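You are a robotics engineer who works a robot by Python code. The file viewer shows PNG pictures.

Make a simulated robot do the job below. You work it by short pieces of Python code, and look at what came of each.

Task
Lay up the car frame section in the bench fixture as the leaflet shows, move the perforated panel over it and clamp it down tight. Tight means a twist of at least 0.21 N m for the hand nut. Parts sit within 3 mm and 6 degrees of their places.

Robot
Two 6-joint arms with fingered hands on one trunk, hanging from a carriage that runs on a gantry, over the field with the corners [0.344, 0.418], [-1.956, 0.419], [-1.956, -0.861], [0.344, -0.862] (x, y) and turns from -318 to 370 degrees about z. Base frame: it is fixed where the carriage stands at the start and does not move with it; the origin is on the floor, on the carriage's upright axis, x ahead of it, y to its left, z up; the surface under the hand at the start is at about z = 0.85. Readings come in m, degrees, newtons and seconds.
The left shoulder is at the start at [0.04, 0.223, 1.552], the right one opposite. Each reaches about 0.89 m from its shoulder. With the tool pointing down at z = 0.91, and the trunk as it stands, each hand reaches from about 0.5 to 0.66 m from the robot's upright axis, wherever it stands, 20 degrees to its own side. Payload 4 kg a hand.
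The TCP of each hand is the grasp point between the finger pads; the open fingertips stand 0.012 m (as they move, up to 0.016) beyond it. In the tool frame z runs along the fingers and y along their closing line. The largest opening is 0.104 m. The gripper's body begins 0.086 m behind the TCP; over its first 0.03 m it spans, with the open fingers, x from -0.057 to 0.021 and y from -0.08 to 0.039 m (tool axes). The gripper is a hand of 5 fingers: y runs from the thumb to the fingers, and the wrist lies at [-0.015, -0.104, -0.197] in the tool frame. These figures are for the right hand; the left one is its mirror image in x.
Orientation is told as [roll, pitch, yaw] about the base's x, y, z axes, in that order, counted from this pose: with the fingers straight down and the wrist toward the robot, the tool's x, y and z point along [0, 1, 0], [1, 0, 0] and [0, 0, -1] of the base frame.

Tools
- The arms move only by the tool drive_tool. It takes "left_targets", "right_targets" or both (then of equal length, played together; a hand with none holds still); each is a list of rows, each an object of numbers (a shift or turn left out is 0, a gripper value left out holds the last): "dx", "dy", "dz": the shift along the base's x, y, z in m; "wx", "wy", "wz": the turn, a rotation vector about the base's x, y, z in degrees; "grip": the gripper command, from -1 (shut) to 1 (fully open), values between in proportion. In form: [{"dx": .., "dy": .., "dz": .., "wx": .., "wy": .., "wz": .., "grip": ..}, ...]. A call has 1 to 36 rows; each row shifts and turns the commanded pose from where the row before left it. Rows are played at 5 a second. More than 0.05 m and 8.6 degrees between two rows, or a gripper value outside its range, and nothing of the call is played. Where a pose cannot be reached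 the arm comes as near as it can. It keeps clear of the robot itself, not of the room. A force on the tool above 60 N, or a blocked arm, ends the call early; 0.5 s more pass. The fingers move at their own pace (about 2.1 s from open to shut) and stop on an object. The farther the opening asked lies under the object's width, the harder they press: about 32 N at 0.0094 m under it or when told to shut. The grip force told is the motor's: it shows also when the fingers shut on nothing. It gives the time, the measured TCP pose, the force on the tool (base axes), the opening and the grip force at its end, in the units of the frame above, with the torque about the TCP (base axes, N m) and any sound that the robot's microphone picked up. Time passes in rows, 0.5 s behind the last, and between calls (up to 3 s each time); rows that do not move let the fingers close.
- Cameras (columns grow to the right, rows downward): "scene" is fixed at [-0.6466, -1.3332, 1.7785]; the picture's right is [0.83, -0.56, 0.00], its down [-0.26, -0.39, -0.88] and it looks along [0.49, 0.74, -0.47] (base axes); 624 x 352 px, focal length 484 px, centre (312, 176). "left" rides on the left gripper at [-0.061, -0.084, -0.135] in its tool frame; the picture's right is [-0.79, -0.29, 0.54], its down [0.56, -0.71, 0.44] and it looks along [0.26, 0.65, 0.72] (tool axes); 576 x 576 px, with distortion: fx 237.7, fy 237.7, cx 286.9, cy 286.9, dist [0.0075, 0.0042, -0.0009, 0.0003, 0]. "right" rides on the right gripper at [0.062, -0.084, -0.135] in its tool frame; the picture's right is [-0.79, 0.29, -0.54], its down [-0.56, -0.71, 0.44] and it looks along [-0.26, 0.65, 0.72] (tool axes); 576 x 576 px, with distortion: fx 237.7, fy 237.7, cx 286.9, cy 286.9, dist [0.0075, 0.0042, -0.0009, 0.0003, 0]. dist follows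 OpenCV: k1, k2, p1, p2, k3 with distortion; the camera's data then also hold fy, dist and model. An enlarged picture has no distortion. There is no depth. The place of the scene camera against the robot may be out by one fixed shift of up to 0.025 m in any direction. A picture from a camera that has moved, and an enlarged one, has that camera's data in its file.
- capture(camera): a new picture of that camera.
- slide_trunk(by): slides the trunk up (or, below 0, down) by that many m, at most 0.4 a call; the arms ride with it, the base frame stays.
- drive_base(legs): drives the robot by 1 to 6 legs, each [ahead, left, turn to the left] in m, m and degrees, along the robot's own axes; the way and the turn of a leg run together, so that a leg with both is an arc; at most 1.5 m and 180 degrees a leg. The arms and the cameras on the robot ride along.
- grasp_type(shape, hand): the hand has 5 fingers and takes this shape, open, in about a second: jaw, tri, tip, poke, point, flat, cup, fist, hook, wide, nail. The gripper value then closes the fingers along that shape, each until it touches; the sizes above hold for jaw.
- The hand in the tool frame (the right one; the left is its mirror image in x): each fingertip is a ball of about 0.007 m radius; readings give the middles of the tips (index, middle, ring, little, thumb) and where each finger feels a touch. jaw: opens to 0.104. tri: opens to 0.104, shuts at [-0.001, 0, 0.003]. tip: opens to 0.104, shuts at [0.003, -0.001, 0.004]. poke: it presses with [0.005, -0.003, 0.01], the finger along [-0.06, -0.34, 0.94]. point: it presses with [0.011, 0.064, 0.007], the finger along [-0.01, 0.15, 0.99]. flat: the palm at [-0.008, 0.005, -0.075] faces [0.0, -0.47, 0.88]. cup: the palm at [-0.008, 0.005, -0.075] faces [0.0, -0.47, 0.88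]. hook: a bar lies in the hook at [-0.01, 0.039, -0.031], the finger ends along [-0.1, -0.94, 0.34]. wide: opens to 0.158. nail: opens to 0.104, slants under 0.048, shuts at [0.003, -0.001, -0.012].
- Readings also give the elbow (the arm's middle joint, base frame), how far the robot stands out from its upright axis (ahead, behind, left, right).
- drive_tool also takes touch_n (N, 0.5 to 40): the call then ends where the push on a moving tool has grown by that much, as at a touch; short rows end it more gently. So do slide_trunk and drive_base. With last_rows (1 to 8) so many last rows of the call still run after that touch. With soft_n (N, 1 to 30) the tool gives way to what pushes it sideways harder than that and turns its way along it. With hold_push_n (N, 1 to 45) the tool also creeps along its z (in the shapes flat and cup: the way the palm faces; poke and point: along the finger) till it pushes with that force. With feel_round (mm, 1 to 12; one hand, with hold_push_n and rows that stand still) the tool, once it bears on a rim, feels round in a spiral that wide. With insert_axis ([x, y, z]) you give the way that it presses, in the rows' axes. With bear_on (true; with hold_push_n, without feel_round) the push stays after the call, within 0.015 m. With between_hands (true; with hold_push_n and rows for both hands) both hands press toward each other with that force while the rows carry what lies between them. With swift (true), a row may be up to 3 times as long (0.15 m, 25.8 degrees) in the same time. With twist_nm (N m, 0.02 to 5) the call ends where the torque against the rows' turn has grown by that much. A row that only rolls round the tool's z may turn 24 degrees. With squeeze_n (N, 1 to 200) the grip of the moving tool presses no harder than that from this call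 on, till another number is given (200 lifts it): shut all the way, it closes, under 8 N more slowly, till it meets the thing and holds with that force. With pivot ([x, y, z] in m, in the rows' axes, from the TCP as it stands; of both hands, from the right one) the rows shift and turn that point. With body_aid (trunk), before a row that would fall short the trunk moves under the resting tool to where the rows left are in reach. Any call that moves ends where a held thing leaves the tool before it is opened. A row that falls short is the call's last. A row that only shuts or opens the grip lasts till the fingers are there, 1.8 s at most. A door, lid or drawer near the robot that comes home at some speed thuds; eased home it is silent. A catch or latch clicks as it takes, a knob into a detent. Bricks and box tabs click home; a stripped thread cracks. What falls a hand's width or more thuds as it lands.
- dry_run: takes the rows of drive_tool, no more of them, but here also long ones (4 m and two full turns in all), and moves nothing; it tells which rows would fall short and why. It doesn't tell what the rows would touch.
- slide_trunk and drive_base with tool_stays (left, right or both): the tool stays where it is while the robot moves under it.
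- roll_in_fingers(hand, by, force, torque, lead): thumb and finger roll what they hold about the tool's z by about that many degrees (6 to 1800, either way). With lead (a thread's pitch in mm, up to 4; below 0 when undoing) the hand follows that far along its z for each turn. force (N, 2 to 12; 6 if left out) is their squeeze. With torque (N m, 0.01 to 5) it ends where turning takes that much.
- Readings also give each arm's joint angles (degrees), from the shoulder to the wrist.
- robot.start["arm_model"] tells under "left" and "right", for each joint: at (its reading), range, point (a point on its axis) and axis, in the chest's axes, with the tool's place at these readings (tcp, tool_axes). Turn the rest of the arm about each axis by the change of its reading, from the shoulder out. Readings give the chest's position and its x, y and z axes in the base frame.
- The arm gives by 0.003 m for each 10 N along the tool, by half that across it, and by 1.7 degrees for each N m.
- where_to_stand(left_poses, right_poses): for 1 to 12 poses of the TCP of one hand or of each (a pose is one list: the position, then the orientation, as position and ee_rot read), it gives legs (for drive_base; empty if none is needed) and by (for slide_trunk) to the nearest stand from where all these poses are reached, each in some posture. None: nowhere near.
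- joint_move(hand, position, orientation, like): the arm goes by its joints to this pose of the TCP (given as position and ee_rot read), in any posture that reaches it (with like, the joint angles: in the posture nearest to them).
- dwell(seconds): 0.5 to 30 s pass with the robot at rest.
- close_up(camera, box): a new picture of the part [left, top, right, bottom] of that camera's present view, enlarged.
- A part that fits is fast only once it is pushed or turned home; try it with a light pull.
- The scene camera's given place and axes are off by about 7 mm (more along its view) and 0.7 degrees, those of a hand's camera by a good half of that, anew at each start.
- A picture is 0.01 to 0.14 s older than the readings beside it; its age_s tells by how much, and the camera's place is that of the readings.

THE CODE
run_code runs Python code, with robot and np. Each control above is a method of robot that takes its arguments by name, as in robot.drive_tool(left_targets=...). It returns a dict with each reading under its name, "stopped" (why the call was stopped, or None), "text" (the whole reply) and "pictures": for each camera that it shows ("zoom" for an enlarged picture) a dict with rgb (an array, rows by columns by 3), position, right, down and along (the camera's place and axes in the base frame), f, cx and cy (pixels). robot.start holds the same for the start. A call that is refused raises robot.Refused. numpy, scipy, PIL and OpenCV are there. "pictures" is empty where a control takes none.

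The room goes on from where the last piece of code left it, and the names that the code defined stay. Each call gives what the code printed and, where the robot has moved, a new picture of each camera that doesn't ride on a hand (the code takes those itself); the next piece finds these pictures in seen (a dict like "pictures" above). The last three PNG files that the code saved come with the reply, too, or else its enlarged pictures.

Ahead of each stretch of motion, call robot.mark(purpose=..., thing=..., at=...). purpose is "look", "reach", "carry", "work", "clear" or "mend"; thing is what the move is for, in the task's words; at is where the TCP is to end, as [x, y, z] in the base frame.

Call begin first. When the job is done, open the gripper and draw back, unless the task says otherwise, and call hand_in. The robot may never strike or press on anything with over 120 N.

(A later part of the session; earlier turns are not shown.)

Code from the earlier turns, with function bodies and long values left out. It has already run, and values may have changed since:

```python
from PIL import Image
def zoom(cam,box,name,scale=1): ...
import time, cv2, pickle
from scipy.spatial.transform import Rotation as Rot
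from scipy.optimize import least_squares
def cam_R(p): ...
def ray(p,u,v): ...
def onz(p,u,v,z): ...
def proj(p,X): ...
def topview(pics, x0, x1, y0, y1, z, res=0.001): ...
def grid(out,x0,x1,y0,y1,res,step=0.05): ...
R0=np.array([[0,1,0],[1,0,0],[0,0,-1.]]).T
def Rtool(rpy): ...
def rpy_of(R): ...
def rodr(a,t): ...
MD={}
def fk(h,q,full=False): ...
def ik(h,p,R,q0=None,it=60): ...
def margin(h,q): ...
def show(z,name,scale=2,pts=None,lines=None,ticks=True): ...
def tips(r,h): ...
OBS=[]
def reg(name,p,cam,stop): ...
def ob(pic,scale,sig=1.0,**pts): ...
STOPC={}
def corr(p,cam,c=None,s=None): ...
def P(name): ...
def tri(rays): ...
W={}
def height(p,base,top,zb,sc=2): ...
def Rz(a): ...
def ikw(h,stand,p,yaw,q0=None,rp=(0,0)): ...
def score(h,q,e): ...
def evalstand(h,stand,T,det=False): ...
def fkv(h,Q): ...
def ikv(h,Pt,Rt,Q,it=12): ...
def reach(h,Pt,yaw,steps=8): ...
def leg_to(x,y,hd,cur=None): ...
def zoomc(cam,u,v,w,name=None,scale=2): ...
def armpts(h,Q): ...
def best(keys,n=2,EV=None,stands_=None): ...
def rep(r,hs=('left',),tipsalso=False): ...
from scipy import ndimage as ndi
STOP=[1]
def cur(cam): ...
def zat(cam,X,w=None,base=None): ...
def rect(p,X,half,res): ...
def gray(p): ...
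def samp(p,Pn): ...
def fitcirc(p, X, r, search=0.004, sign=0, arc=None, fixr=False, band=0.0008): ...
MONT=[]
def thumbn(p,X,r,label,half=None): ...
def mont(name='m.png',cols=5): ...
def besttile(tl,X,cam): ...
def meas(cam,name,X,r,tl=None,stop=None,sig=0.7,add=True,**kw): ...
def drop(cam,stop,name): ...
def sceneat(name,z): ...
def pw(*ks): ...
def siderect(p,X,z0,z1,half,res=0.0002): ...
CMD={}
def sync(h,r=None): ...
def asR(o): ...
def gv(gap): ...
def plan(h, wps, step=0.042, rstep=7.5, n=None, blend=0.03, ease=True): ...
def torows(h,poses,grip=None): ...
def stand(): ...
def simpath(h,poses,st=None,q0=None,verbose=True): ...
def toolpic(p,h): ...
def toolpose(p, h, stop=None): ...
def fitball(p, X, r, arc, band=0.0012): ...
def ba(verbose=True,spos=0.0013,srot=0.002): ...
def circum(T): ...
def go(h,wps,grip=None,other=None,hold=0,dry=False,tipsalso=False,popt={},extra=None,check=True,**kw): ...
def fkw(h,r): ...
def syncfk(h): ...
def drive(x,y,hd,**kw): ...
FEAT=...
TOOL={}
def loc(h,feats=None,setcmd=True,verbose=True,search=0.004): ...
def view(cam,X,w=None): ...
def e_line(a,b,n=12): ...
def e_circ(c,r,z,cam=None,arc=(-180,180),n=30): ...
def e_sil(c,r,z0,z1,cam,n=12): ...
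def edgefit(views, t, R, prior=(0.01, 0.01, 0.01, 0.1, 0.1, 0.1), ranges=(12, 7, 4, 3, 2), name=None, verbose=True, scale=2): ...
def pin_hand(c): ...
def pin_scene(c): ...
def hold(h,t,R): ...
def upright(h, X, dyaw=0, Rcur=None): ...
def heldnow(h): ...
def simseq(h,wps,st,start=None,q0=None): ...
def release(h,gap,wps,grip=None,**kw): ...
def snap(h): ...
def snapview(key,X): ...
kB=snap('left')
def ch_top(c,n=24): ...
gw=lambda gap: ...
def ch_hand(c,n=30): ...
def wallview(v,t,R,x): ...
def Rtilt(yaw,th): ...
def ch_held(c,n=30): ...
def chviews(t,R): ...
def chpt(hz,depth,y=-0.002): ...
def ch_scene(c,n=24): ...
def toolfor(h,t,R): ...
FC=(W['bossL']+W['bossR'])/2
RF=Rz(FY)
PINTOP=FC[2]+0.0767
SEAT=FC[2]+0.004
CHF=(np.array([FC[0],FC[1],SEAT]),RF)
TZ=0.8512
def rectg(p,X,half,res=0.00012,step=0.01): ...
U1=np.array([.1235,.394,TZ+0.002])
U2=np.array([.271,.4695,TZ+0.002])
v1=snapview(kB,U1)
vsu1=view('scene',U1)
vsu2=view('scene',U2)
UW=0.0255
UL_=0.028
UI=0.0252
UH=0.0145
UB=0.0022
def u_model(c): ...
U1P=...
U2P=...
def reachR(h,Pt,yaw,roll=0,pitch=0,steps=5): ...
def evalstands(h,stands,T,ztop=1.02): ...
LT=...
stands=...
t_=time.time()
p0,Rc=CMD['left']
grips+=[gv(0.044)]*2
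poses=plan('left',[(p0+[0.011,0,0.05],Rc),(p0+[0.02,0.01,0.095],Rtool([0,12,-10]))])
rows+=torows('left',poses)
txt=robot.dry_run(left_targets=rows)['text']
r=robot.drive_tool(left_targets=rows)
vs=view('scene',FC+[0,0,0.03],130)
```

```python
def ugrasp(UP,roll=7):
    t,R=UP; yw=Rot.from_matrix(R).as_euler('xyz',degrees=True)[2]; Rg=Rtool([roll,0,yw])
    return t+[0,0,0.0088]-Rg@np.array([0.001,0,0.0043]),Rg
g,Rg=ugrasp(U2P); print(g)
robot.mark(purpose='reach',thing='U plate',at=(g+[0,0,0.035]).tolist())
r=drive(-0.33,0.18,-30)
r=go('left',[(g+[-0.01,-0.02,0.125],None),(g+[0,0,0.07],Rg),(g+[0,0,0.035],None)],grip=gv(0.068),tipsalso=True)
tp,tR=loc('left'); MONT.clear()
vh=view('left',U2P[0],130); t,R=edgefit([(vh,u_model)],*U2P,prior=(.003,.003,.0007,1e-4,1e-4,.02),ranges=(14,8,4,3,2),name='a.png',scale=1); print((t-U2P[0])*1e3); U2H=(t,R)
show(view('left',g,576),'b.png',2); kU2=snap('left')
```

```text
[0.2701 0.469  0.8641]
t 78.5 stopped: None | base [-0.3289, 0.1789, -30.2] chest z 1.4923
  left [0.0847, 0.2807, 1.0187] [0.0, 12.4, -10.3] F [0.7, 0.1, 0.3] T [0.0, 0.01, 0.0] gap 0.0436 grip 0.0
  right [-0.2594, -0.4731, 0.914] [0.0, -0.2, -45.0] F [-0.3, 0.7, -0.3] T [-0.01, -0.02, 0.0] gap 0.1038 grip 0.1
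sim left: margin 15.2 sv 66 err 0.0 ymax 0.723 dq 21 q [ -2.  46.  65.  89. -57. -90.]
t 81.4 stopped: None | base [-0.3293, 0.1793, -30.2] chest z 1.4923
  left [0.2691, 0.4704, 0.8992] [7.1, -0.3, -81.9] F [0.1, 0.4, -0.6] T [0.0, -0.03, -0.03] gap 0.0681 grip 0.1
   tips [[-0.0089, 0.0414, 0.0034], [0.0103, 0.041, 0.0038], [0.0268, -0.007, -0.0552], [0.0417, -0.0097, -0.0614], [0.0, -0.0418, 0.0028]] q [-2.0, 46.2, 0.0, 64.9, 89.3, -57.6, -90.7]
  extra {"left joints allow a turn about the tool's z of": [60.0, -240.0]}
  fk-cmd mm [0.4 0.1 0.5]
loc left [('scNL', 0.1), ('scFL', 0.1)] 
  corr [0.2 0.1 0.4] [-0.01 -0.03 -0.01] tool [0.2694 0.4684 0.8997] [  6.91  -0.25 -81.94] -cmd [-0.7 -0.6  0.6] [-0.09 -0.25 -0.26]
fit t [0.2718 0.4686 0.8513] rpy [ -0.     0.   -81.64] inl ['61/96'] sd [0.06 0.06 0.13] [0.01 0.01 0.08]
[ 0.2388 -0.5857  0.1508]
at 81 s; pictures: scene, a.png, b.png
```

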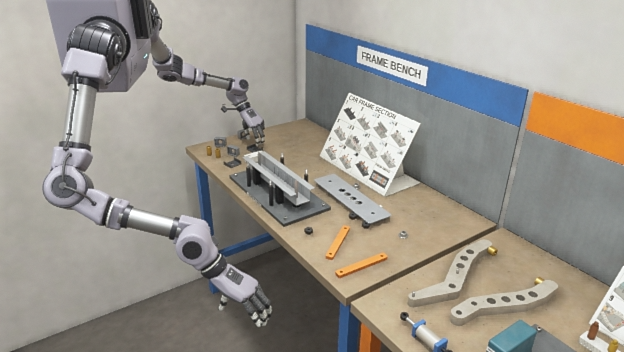

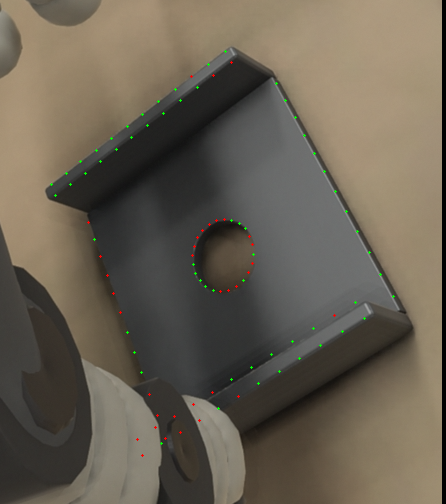

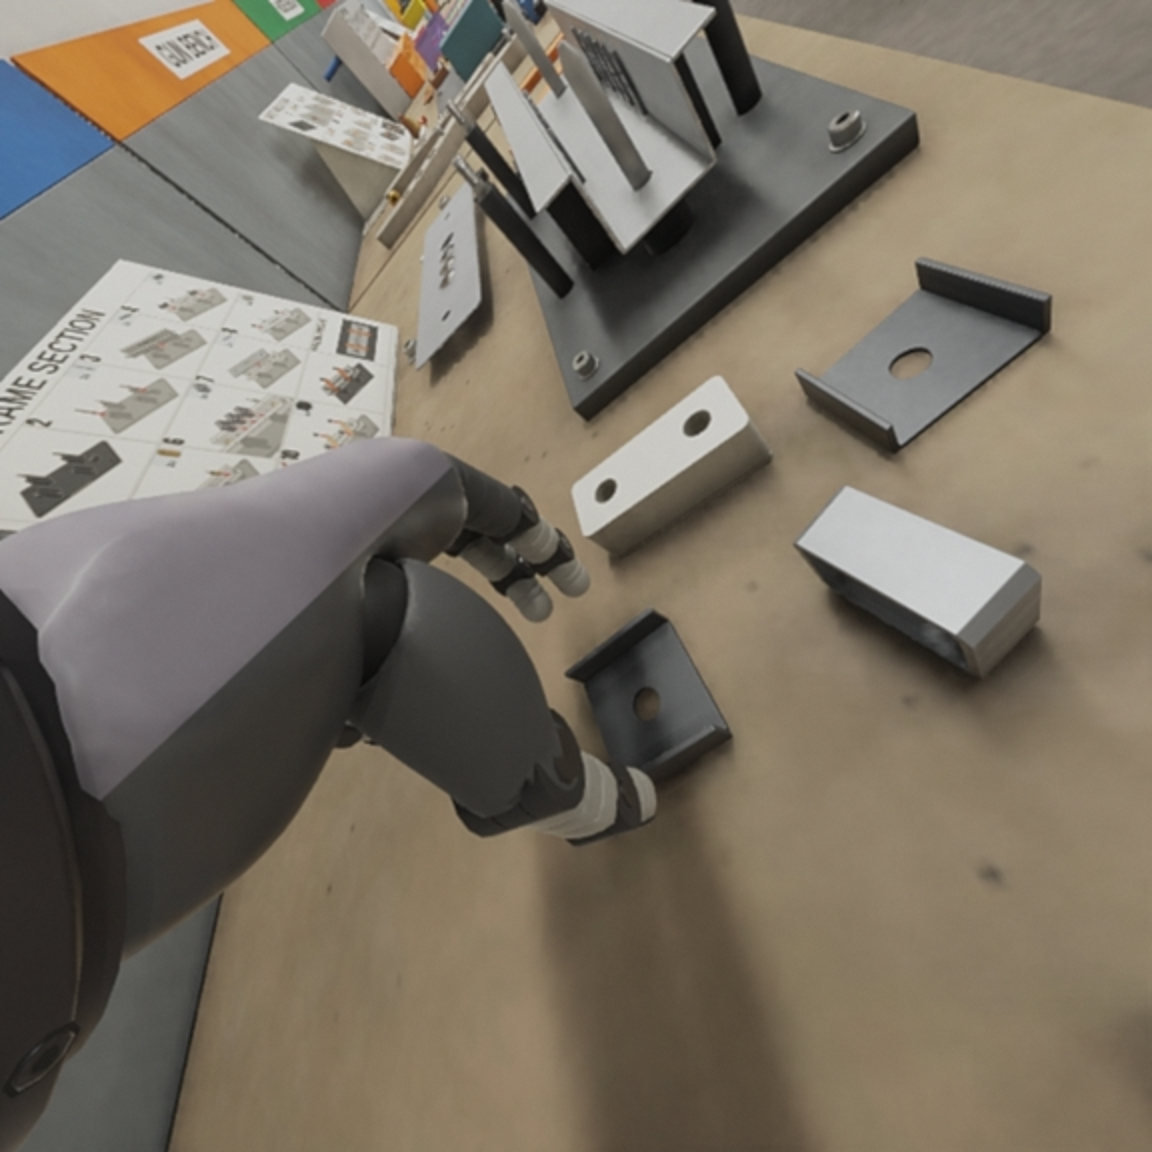

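```python
g,Rg=ugrasp(U2H)
robot.mark(purpose='reach',thing='U plate',at=g.tolist())
r=go('left',[(g+[0,0,0.015],Rg),(g,None)],popt=dict(step=0.018),extra=[dict(grip=gv(0.042)),dict()],squeeze_n=12,tipsalso=True)
TOOL['left']=(g,Rg); hold('left',*U2H)
RU=RF@Rz(-90); B=W['bossL']
w1=toolfor('left',np.r_[U2H[0][:2],0.90],U2H[1]); w2=toolfor('left',[U2H[0][0]-0.02,U2H[0][1]-0.04,0.985],U2H[1]); w3=toolfor('left',[B[0],B[1]+0.01,0.988],RU); w4=toolfor('left',[B[0],B[1],PINTOP+0.005],RU)
robot.mark(purpose='carry',thing='U plate',at=w4[0].tolist())
r=go('left',[w1,w2,w3,w4],tipsalso=True)
tp,tR=loc('left'); MONT.clear(); tI,RI=heldnow('left'); vh=view('left',tI,150); vs=view('scene',tI)
t,R=edgefit([(vh,u_model),(vs,u_model)],tI,RI,prior=(.003,.003,.003,.05,.05,.05),ranges=(16,10,6,4,3,2),name='a.png'); hold('left',t,R)
print('hole - pin',(t-np.r_[B[:2],PINTOP])*1e3); show(vs,'b.png',2)
```

```text
sim left: margin 51.0 sv 54 err 0.0 ymax 0.635 dq 5 q [  5.  41.  53.  87. -59. -99.]
t 84.1 stopped: None | base [-0.3292, 0.1793, -30.2] chest z 1.4923
  left [0.2704, 0.4684, 0.8645] [7.1, 0.0, -81.3] F [0.2, -0.1, 0.5] T [-0.02, 0.02, -0.01] gap 0.0506 grip 12.3
   tips [[-0.0079, 0.032, 0.0037], [0.0097, 0.032, 0.0048], [0.0266, -0.007, -0.0611], [0.0417, -0.0103, -0.0678], [0.0002, -0.036, 0.0031]] q [5.0, 41.5, 0.0, 52.5, 87.1, -58.7, -98.9]
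  extra {'left_mean force': [0.22, -0.01, -0.15], 'left_touch': [[-0.0083, 0.0264, 0.0037], [0.01, 0.0267, 0.0041], None, None, [-0.0002, -0.0303, 0.0029]], 'right_mean force': [-0.21, 0.04, 0.04], "left joints allow a turn about the tool's z of": [20.0, -50.0]}
  fk-cmd mm [ 1.5  1.  -0. ]
held [-0.0001  0.      0.013 ] axis in tool [ 0.1219  0.     -0.9925]
sim left: margin 28.3 sv 64 err 0.0 ymax 0.708 dq 12 q [ -9.  19. 114.  44. -76. -54.]
t 86.8 stopped: None | base [-0.3292, 0.1793, -30.2] chest z 1.4923
  left [0.1584, 0.2112, 0.9895] [6.9, 0.1, -89.5] F [-0.1, 0.6, -0.1] T [-0.02, 0.0, 0.02] gap 0.0503 grip 11.8
   tips [[-0.0078, 0.0307, 0.0044], [0.0097, 0.032, 0.0048], [0.0267, -0.0038, -0.0651], [0.0425, -0.0066, -0.0707], [0.0002, -0.036, 0.0031]] q [-8.3, 18.3, 0.0, 113.8, 43.7, -76.4, -53.9]
  extra {'left_touch': [[-0.0077, 0.0269, 0.0038], [0.0098, 0.0271, 0.0043], None, None, [0.0001, -0.0295, 0.0031]], "left joints allow a turn about the tool's z of": [50.0, -80.0]}
  fk-cmd mm [ 0.8 -0.5  0.9]
loc left [('scNL', 0.2), ('stNL', 0.2)] 
  corr [ 0.3  0.3 -1.1] [0.01 0.07 0.09] tool [0.1575 0.211  0.9898] [  6.81   0.21 -89.5 ] -cmd [ 0.5 -1.5  1.2] [-0.19  0.21  0.43]
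fit t [0.1575 0.2127 0.9774] rpy [ -0.75   2.97 -88.72] inl ['37/96', '50/96'] sd [0.04 0.05 0.06] [0.11 0.14 0.1 ]
held [-0.0015 -0.0017  0.0123] axis in tool [ 0.132   0.0479 -0.9901]
hole - pin [-1.1303  0.229   6.7355]
at 87 s; pictures: scene, a.png, b.png
```

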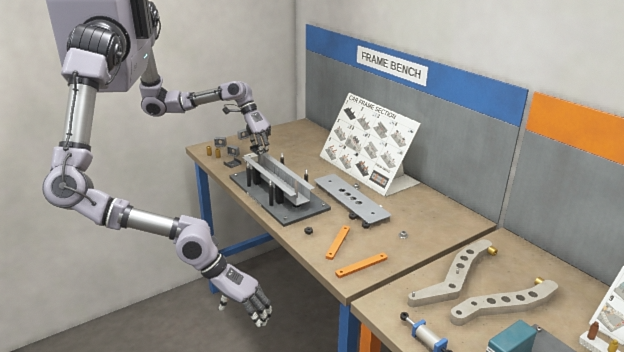

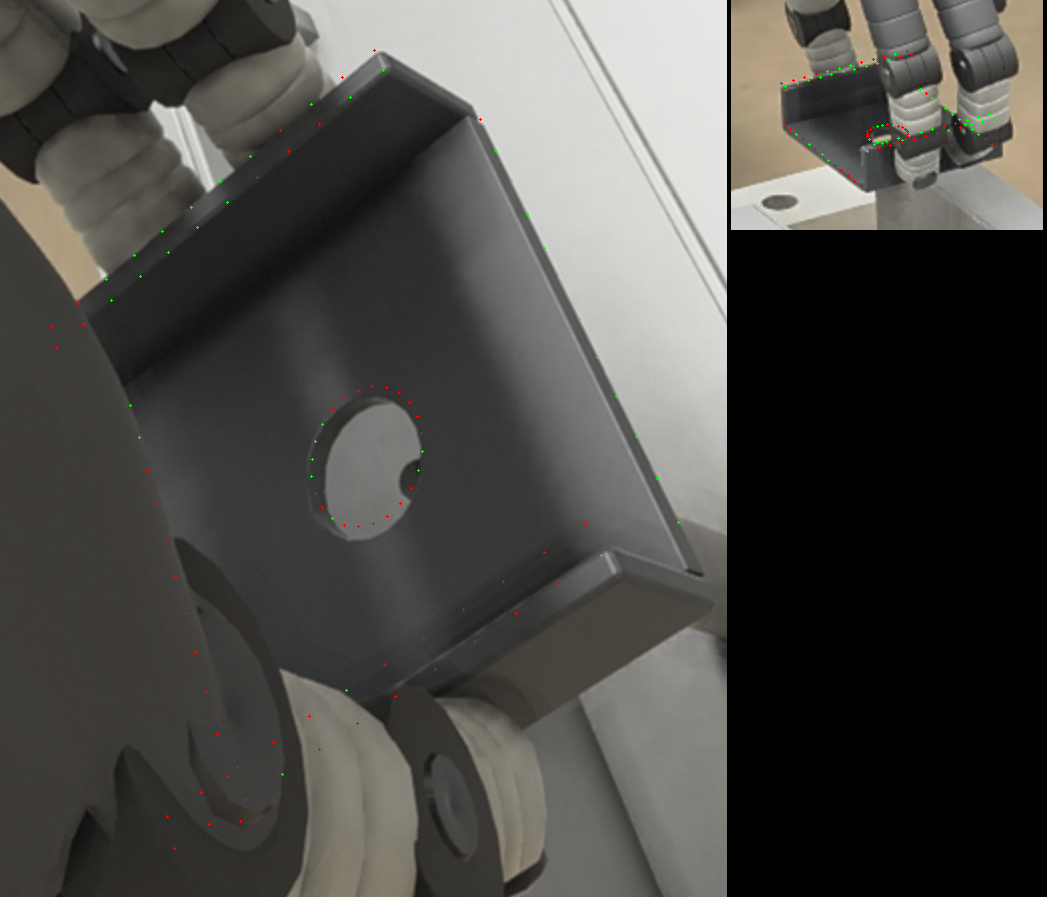

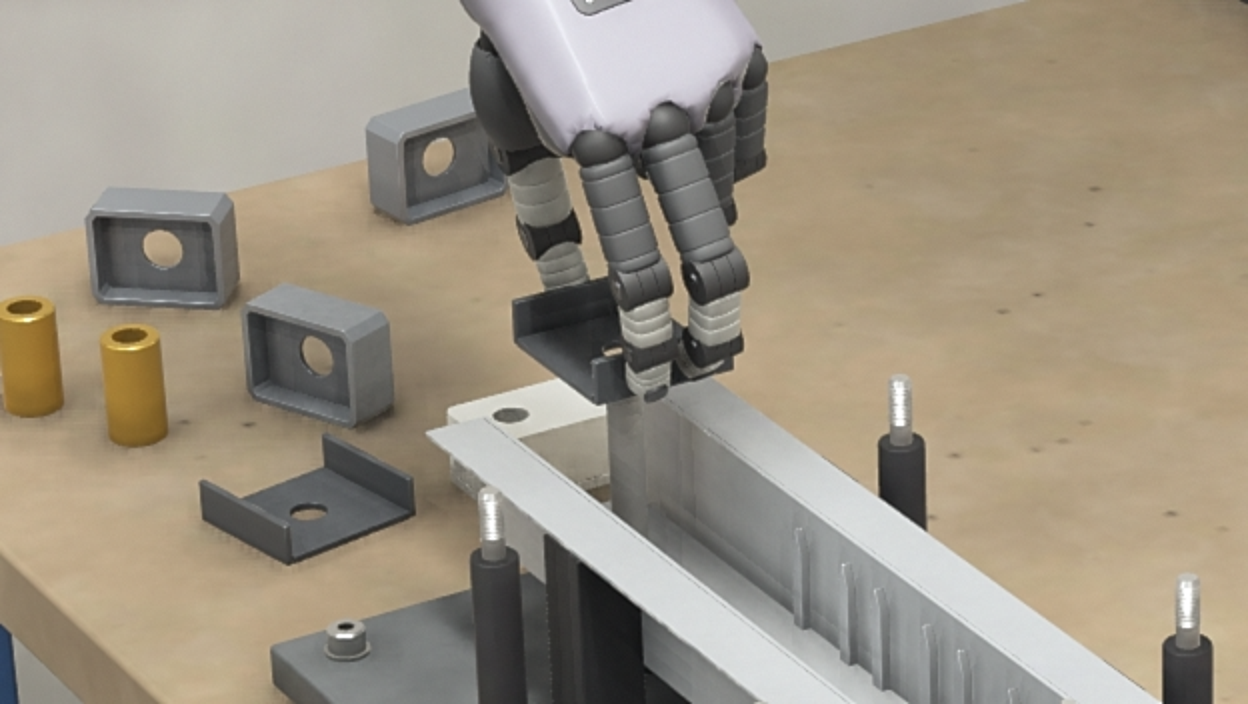

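```python
def u_hand(c):
    E=[e_circ((0,0),.0068,UB,None,n=36),e_line([UL_,-UW+.001,UH-.0003],[UL_,0.012,UH-.0003],16),e_line([-UI,-UW,0.0002],[UI,-UW,0.0002],16),e_line([UL_,-UW,0.001],[UL_,-UW,UH-.001],8),
       e_line([-UI,-UW+.001,UH-.0003],[-UI,-0.006,UH-.0003],10),e_line([-UL_,-UW+.001,0.0003],[-UL_,-0.008,0.0003],10),e_line([UI,-UW+.002,UB],[UI,0.015,UB],8),e_line([-UI,UW,UB],[UI,UW,UB],1)]
    return E[:-1]
def u_scene(c):
    return [e_line([-UI,-UW,0.0002],[UI,-UW,0.0002],16),e_line([-UL_,-UW,UH],[-UL_,0.0,UH],10),e_line([-UL_,-UW,0],[-UL_,-UW,UH],8),e_line([UL_,-UW,0],[UL_,-0.014,0],6),e_line([UL_,UW,0],[UL_,UW,0.005],3),e_line([UL_,0.014,0],[UL_,UW,0],4)]
def multifit(views,tI,RI,prior,spread=(0.0015,0.03),n=8,name=None,ranges=(10,6,4,3,2),scale=2):
    rng=np.random.default_rng(0); out=[]
    for k in range(n):
        t1=tI+(rng.normal(size=3)*spread[0] if k else 0); R1=Rot.from_rotvec(rng.normal(size=3)*spread[1]*(np.array(prior[3:])>1e-3)*(k>0)).as_matrix()@RI
        t,R=edgefit(views,t1,R1,prior=prior,ranges=ranges,verbose=False); out.append((edgescore(views,t,R),t,R))
    out.sort(key=lambda o:-o[0]); print('scores',[round(o[0],1) for o in out])
    return edgefit(views,out[0][1],out[0][2],prior=prior,ranges=(3,2),name=name,scale=scale)
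def edgescore(views,t,R):
    s=0
    for p,fn in views:
        E=fn(R.T@(np.asarray(p['position'])-t)); X=np.vstack([e[0] for e in E]); T=np.vstack([e[1] for e in E])
        uv=proj(p,X@R.T+t); tv=proj(p,(X+T*1e-4)@R.T+t)-uv; tv/=np.linalg.norm(tv,axis=1)[:,None]+1e-12; nv=np.c_[-tv[:,1],tv[:,0]]; g=gray(p)
        f=lambda Q:np.stack([ndi.map_coordinates(g[...,c],[Q[:,1],Q[:,0]],order=1,mode='nearest') for c in range(3)],-1)
        s+=np.sqrt(np.linalg.norm(f(uv+nv)-f(uv-nv),axis=1)).sum()
    return float(s)
t,R=multifit([(vh,u_hand),(vs,u_scene)],tI+[0,0.002,0],RI,(.003,.003,.003,.05,.05,.05),name='a.png'); hold('left',t,R)
print('hole - pin',(t-np.r_[B[:2],PINTOP])*1e3)
```

```text
scores [1013.6, 1012.7, 1012.4, 1011.2, 1010.9, 1010.7, 1005.8, 605.4]
fit t [0.1589 0.2129 0.9762] rpy [  0.11   0.85 -89.44] inl ['62/104', '42/47'] sd [0.04 0.06 0.08] [0.1  0.2  0.09]
held [-0.0003 -0.0019  0.0137] axis in tool [ 0.1166  0.0111 -0.9931]
hole - pin [0.2701 0.4372 5.5302]
at 87 s; pictures: a.png
```

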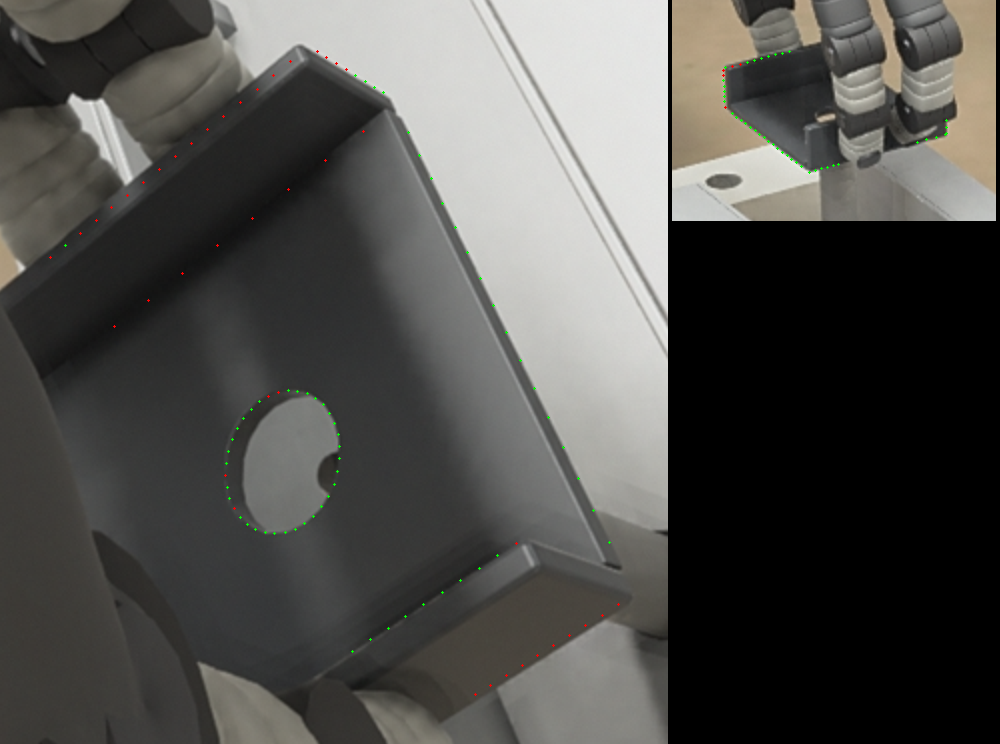

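```python
FLOOR=SEAT+0.002
w1=toolfor('left',[B[0],B[1],PINTOP],RU); w2=toolfor('left',[B[0],B[1],FLOOR-0.002],RU)
robot.mark(purpose='carry',thing='U plate',at=w2[0].tolist())
r=go('left',[w1,w2],popt=dict(step=0.005,blend=0.001),touch_n=4,tipsalso=True)
tp,tR=loc('left'); MONT.clear(); tI,RI=heldnow('left'); print('plate z',tI,FLOOR)
show(view('left',tI,200),'a.png',2); show(view('scene',tI+[0,0,0.03]),'b.png',2)
```

```text
sim left: margin 25.5 sv 109 err 0.0 ymax 0.540 dq 1 q [ -7.  14.  99.  44. -68. -65.]
t 90.8 stopped: stopped in row 17 (left hand): the force on the tool changed by as much as was asked; the commanded pose now lies on the row's line, as far along as the tool got | base [-0.3292, 0.1793, -30.2] chest z 1.4922
  left [0.158, 0.2124, 0.9139] [7.1, -0.5, -89.9] F [-0.2, 1.1, 0.9] T [-0.02, -0.02, 0.05] gap 0.0501 grip 11.8
   tips [[-0.0078, 0.0307, 0.0044], [0.0097, 0.032, 0.0048], [0.0267, -0.0038, -0.0651], [0.0425, -0.0066, -0.0707], [0.0014, -0.0351, 0.0023]] q [-7.5, 14.8, 0.0, 100.2, 44.4, -67.6, -64.9]
  extra {'left_touch': [[-0.0078, 0.0267, 0.0031], [0.0104, 0.0273, 0.004], None, None, [0.0005, -0.0298, 0.0031]], "left joints allow a turn about the tool's z of": [90.0, -100.0], 'stopped in row 17 (left hand)': "the force on the tool changed by as much as was asked; the commanded pose now lies on the row's line, as far along as the tool got"}
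loc left [('scNL', 0.1), ('scFR', 15.5), ('stNL', 0.2)] 
  corr [-1.   0.3 -0.3] [-0.19 -0.13  0.3 ] tool [0.1571 0.212  0.9145] [  7.14  -0.68 -89.77] -cmd [-0.9 -0.3  0.3] [ 0.03 -0.15  0.16]
plate z [0.1585 0.2137 0.9008] 0.8999458134938718
at 91 s; pictures: scene, a.png, b.png
```

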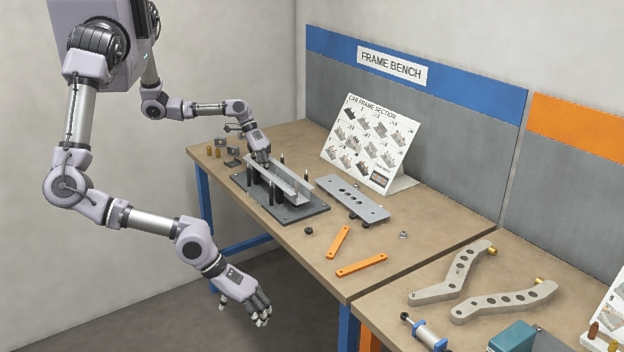

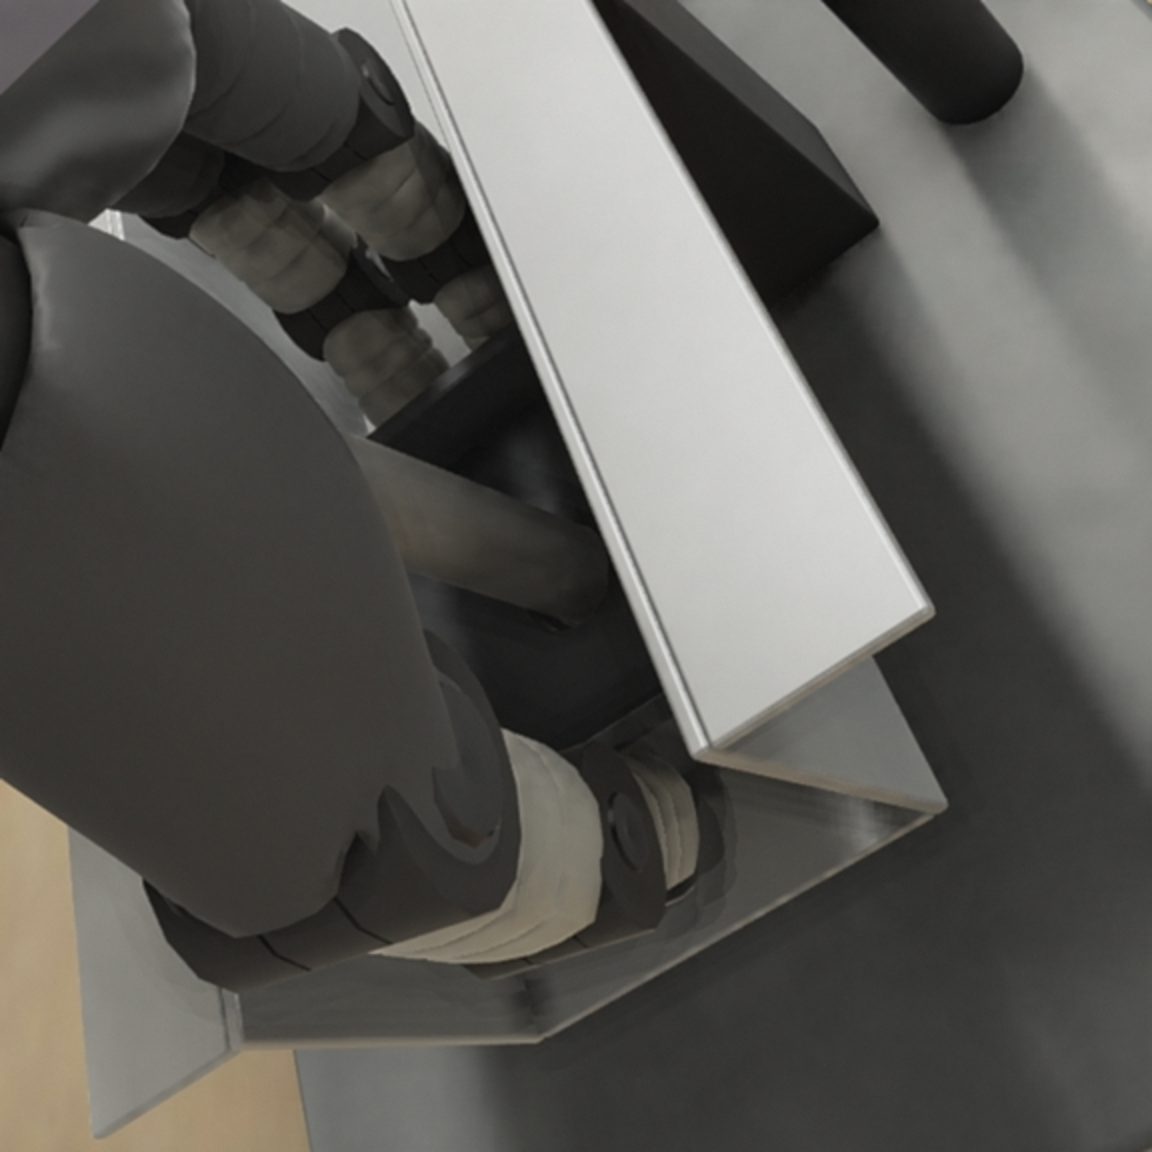

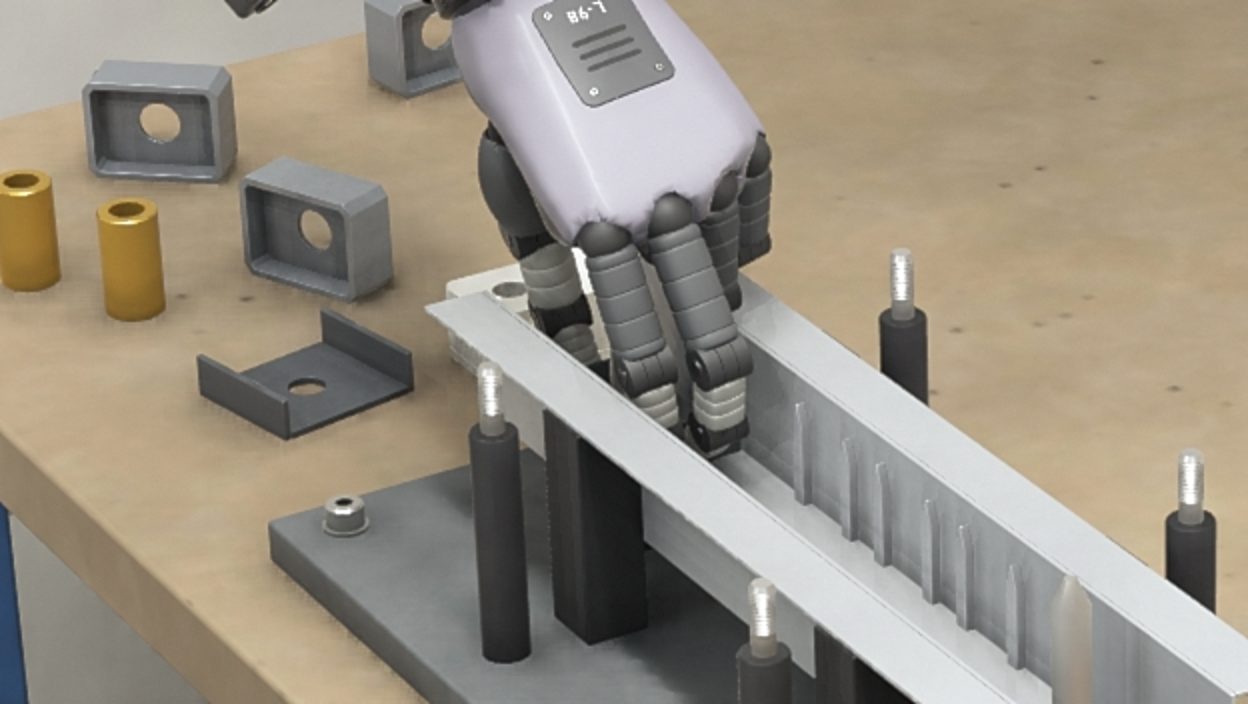

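```python
def loc(h,feats=None,setcmd=True,verbose=True,search=0.004):
    s=STOP[0]; raw=robot.capture(camera=h)['pictures'][h]; base=corr(raw,h); got=[]
    for k in feats or FEAT:
        if k not in W: continue
        c=cam_R(base)@(W[k]-base['position']); u,v=proj(base,W[k])[0]; ul=u if h=='left' else 575-u
        if c[2]<0.03 or not(8<u<568 and 8<v<568) or np.linalg.norm(c)>0.62 or (base['position'][2]-W[k][2])/np.linalg.norm(c)<0.35: continue
        if ul<330 and 225<v and v>225+(ul-230)*1.0 and v<470-(0 if ul>60 else -100) and feats is None: continue
        z=zoomc(h,u,v,96); p=corr(z,h); r0,sg=FEAT[k]
        C,rr,q=fitcirc(p,W[k],r0,search=search,sign=sg,band=0.0005)
        an=np.radians(np.arange(0,360,10.)); D=np.c_[np.cos(an),np.sin(an),0*an]; con=np.linalg.norm(samp(p,C+D*(rr+0.0004))-samp(p,C+D*(rr-0.0004)),axis=1)
        ok=abs(rr-r0)<0.0002 and q<0.06*max(1,np.linalg.norm(c)/0.3) and np.percentile(con,30)>10
        if ok: got.append((k,z,proj(p,C)[0]))
        thumbn(p,C,rr,k+(' ok' if ok else ' NO'))
    for it in range(3):
        def f(x):
            e=np.ravel([(proj(corr(z,h,None,x),W[k])[0]-uv)/1.0 for k,z,uv in got]); e=np.sign(e)*np.sqrt(2*np.log1p(e*e/4))*2
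            return np.r_[e,x[:3]/0.001,x[3:]/0.0015]
        sol=least_squares(f,np.zeros(6),x_scale=1e-3); er=[np.abs(proj(corr(z,h,None,sol.x),W[k])[0]-uv).max() for k,z,uv in got]
        if not er or max(er)<3: break
        got.pop(int(np.argmax(er)))
    STOPC[(h,s)]=sol.x
    for k,z,uv in got:
        pn='%s_%s_%s'%(h,s,k); reg(pn,{a:b for a,b in z.items() if a not in('_g',)},h,s); OBS[:]=[o for o in OBS if o[0]!=pn]; OBS.append((pn,k,uv[0],uv[1],0.7))
    tp,tR=toolpose(raw,h,s); TOOL[h]=(tp,tR)
    if verbose: print('loc',h,[(k,float(np.round(e,1))) for (k,z,uv),e in zip(got,er)],'\n  corr',(sol.x[:3]*1e3).round(1),np.degrees(sol.x[3:]).round(2),'tool',tp,rpy_of(tR).round(2),'-cmd',((tp-CMD[h][0])*1e3).round(1),(rpy_of(tR)-rpy_of(CMD[h][1])).round(2))
    if setcmd: CMD[h]=[tp.copy(),tR.copy()]
    return tp,tR
p0,Rc=CMD['left']; g,Rg=ugrasp(U1P)
wp=[([p0[0],p0[1]+0.01,1.01],None),([g[0],g[1]-0.03,1.0],None),(g+[0,0,0.075],Rg),(g+[0,0,0.04],None)]
print(simseq('left',[(p0+[0,0,0.075],Rc)]+wp+[(g,None)],stand())[0])
robot.mark(purpose='clear',thing='U plate',at=(p0+[0,0,0.075]).tolist())
r=release('left',0.064,[(p0+[0,0,0.075],None)],popt=dict(step=0.03))
show(view('scene',np.r_[B[:2],0.93]),'b.png',2); show(view('left',np.r_[B[:2],0.90],150),'c.png',1)
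```

```text
m 19 sv 89 e  0 y0.63 dq  9
sim left: margin 26.4 sv 107 err 0.0 ymax 0.544 dq 5 q [ -9.  19. 114.  45. -75. -54.]
t 93.2 stopped: None | base [-0.3292, 0.1793, -30.2] chest z 1.4923
  left [0.156, 0.2145, 0.9869] [7.1, -0.5, -89.9] F [1.2, -0.1, -0.4] T [0.0, -0.03, -0.02] gap 0.0647 grip 0.0
  extra {"left joints allow a turn about the tool's z of": [50.0, -80.0]}
at 93 s; pictures: scene, b.png, c.png
```

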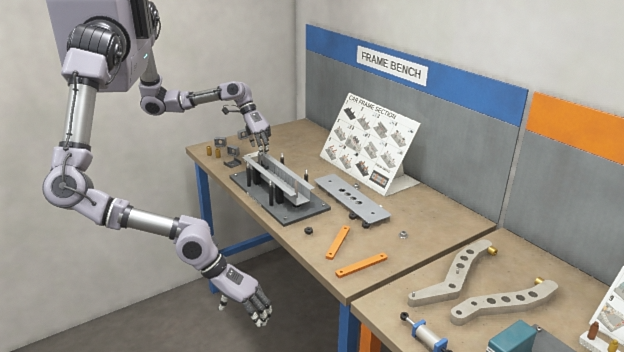

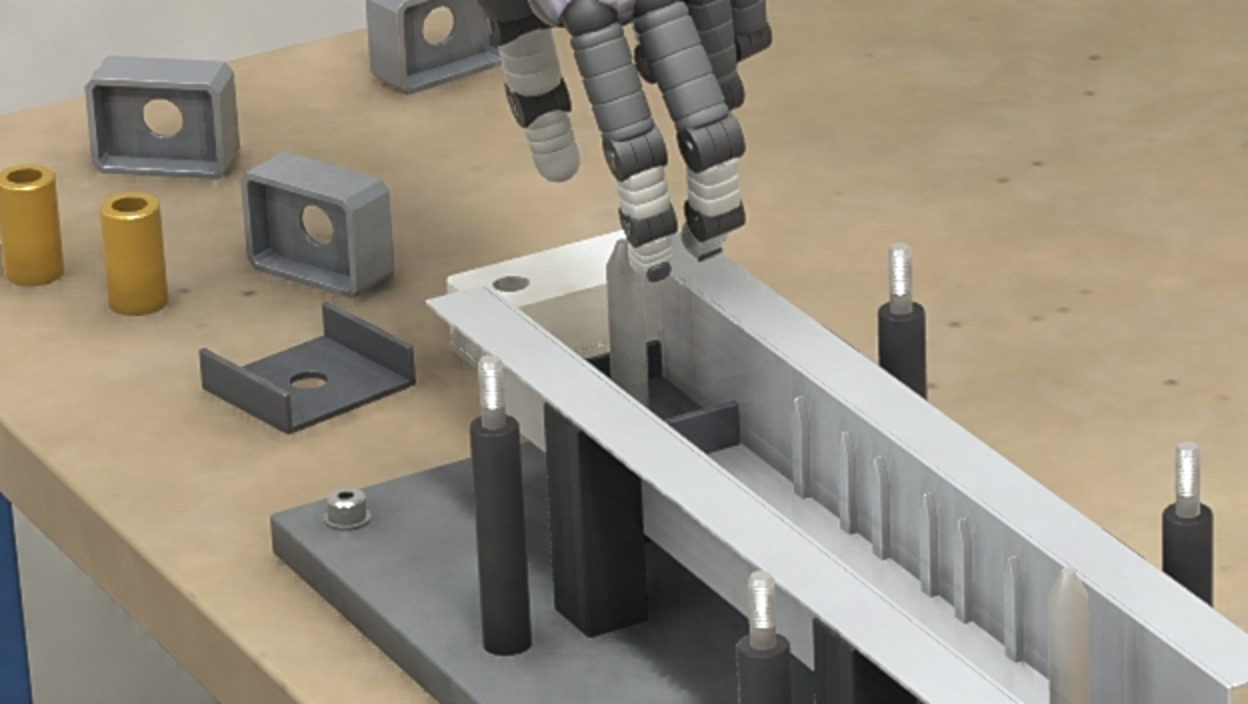

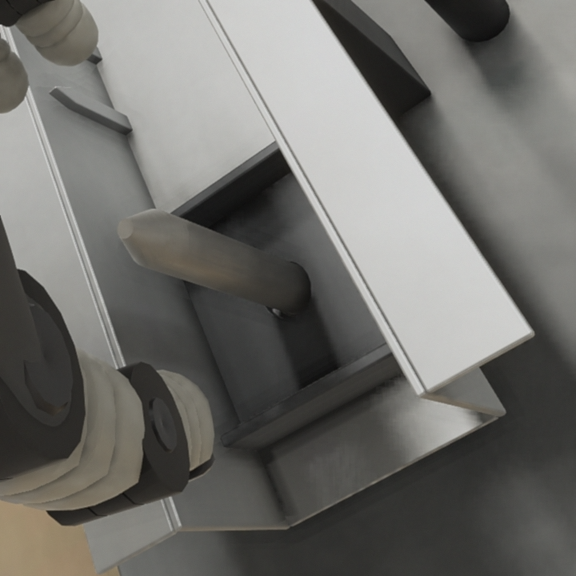

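```python
robot.mark(purpose='reach',thing='second U plate',at=(g+[0,0,0.04]).tolist())
r=go('left',wp,grip=gv(0.066),tipsalso=True)
tp,tR=loc('left'); MONT.clear()
vh=view('left',U1P[0],130); t,R=edgefit([(vh,u_hand)],*U1P,prior=(.003,.003,.0005,1e-4,1e-4,.02),ranges=(14,8,4,3,2),name='a.png',scale=1); print((t-U1P[0])*1e3); U1H=(t,R)
show(view('left',g,576),'b.png',2); kU1=snap('left'); print(kU1,kU2)
```

```text
sim left: margin 18.8 sv 89 err 0.0 ymax 0.626 dq 9 q [-28.  12. 102. -26. -55.  58.]
t 96.8 stopped: None | base [-0.3292, 0.1793, -30.2] chest z 1.4923
  left [0.1259, 0.3927, 0.9017] [6.8, -0.1, 10.4] F [0.1, -0.2, -0.6] T [-0.03, -0.02, 0.01] gap 0.066 grip 0.1
   tips [[-0.0094, 0.0404, 0.0038], [0.0098, 0.0391, 0.0039], [0.0257, -0.0068, -0.0553], [0.0425, -0.0089, -0.0617], [0.0002, -0.0412, 0.003]] q [-28.0, 11.8, 0.0, 101.6, -25.6, -54.1, 57.6]
  extra {"left joints allow a turn about the tool's z of": [170.0, -110.0]}
  fk-cmd mm [ 0.2  0.4 -1.8]
loc left [('scFL', 0.1)] 
  corr [-0.8 -0.3 -0.9] [-0.    0.04 -0.01] tool [0.1259 0.3917 0.9013] [ 6.79 -0.12 10.26] -cmd [ 0.9 -0.8 -2.5] [-0.21 -0.12 -0.64]
fit t [0.125  0.3925 0.8519] rpy [-0.  -0.  10.7] inl ['70/104'] sd [0.06 0.06 0.14] [0.01 0.01 0.09]
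[ 0.2267 -1.4309  1.0884]
('left', 36) ('left', 31)
at 97 s; pictures: scene, a.png, b.png
```

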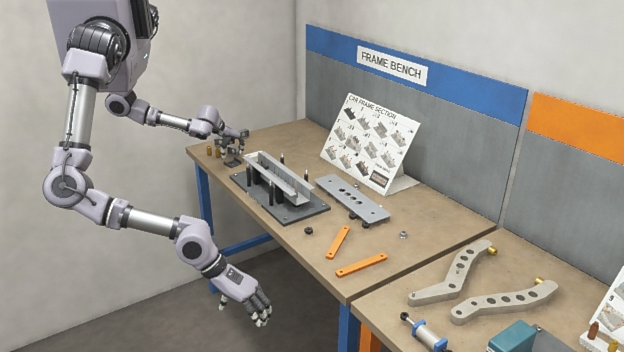

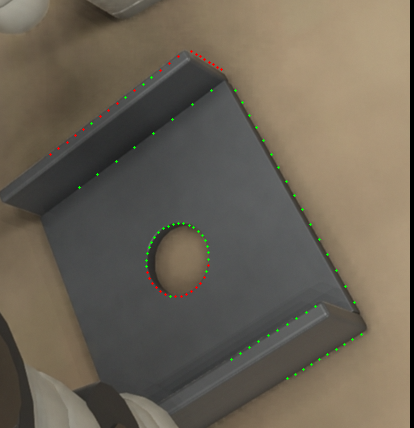

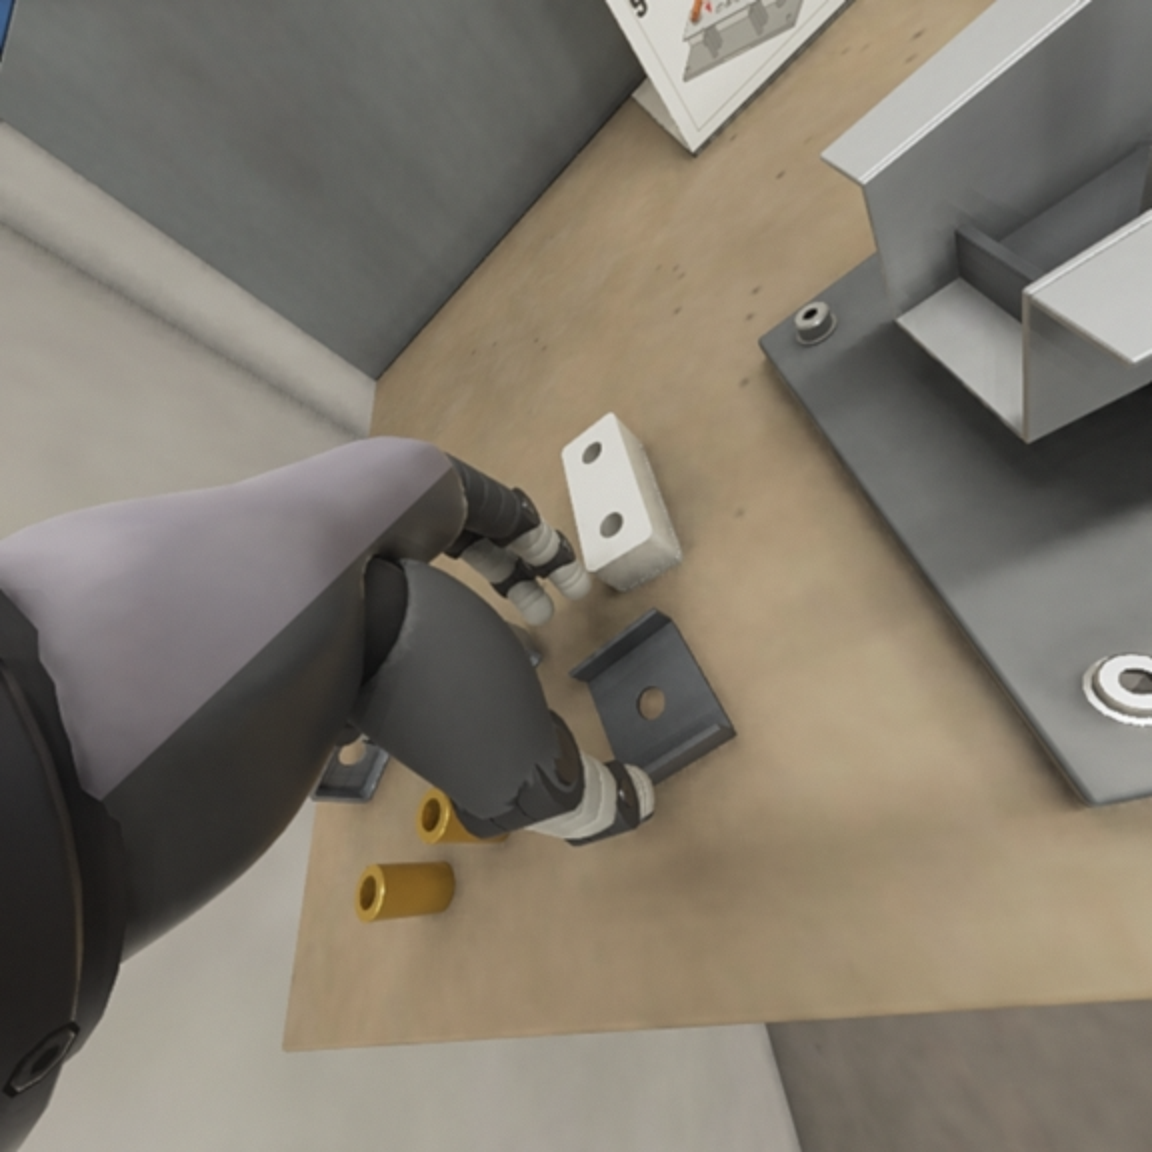

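```python
LT2={k:LT[k] for k in ('UR','s1','s2','SL','SR','b1','b2','bR','bL')}; LT2['UR']=([.159,-.057,.913],[[7,0,-90]])
stands=np.array([(x,y,hd,cz) for hd in (-35,-30,-25) for x in np.arange(-0.47,-0.38,0.015) for y in np.arange(0.0,0.16,0.015) for cz in (1.53,1.56)])
EV=evalstands('left',stands,LT2,1.0); best(list(LT2),5)
g,Rg=ugrasp(U1H)
robot.mark(purpose='reach',thing='second U plate',at=g.tolist())
r=go('left',[(g+[0,0,0.02],Rg),(g,None)],popt=dict(step=0.018),extra=[dict(grip=gv(0.042)),dict()],squeeze_n=12,tipsalso=True)
TOOL['left']=(g,Rg); hold('left',*U1H)
robot.mark(purpose='carry',thing='second U plate',at=(g+[0,0,0.075]).tolist())
r=go('left',[(g+[0,0,0.075],None)],tipsalso=True)
show(view('left',g+[0,0,0.07],150),'a.png',1)
```

```text
['UR', 's1', 's2', 'SL', 'SR', 'b1', 'b2', 'bR', 'bL']
  11.8 [ -0.455   0.12  -35.      1.53 ] UR:11 s1:12 s2:25 SL:34 SR:13 b1:22 b2:33 bR:21 bL:31
  11.6 [ -0.425   0.105 -35.      1.56 ] UR:11 s1:14 s2:23 SL:33 SR:12 b1:15 b2:24 bR:20 bL:31
  10.5 [ -0.41    0.105 -35.      1.56 ] UR:10 s1:11 s2:21 SL:35 SR:11 b1:21 b2:24 bR:20 bL:31
  10.2 [ -0.44    0.075 -30.      1.53 ] UR:10 s1:15 s2:28 SL:34 SR:11 b1:14 b2:29 bR:19 bL:30
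  10.1 [ -0.425   0.12  -35.      1.56 ] UR:10 s1:16 s2:26 SL:34 SR:11 b1:19 b2:26 bR:19 bL:29
sim left: margin 21.0 sv 102 err 0.0 ymax 0.560 dq 3 q [-25.  10.  93. -29. -48.  61.]
t 99.4 stopped: None | base [-0.3292, 0.1793, -30.2] chest z 1.4923
  left [0.1253, 0.3934, 0.8666] [7.2, 0.2, 10.8] F [0.1, 0.1, -0.4] T [-0.02, 0.03, -0.01] gap 0.0512 grip 11.9
   tips [[-0.009, 0.0337, 0.0042], [0.0107, 0.0325, 0.0042], [0.0259, -0.0068, -0.0633], [0.0425, -0.0087, -0.0682], [0.0003, -0.0338, 0.0029]] q [-25.4, 10.3, 0.0, 93.2, -28.6, -49.1, 60.3]
  extra {'left_mean force': [0.27, 0.08, -0.24], 'left_touch': [[-0.0094, 0.0282, 0.0049], [0.01, 0.0279, 0.0038], None, None, [0.0003, -0.0286, 0.003]], 'right_mean force': [0.07, 0.1, 0.09], "left joints allow a turn about the tool's z of": [210.0, -130.0]}
  fk-cmd mm [1.1 0.7 2.3]
held [-0.0001 -0.      0.013 ] axis in tool [ 0.1219 -0.     -0.9925]
sim left: margin 21.8 sv 109 err 0.0 ymax 0.574 dq 9 q [-29.  13. 110. -23. -61.  55.]
t 100.5 stopped: None | base [-0.3292, 0.1793, -30.2] chest z 1.4923
  left [0.1254, 0.3917, 0.9413] [7.2, 0.3, 10.8] F [0.1, 0.3, -0.6] T [0.01, -0.04, -0.03] gap 0.0508 grip 12.3
   tips [[-0.009, 0.0337, 0.0042], [0.0107, 0.0325, 0.0042], [0.0274, -0.0052, -0.065], [0.043, -0.0073, -0.0695], [0.0003, -0.0338, 0.0029]] q [-29.2, 13.3, 0.0, 110.1, -22.6, -61.7, 54.9]
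  extra {'left_touch': [[-0.0085, 0.0278, 0.0045], [0.01, 0.028, 0.0041], None, None, [0.0, -0.0287, 0.0037]], "left joints allow a turn about the tool's z of": [160.0, -90.0]}
  fk-cmd mm [0.6 0.5 1.5]
at 101 s; pictures: scene, a.png
```

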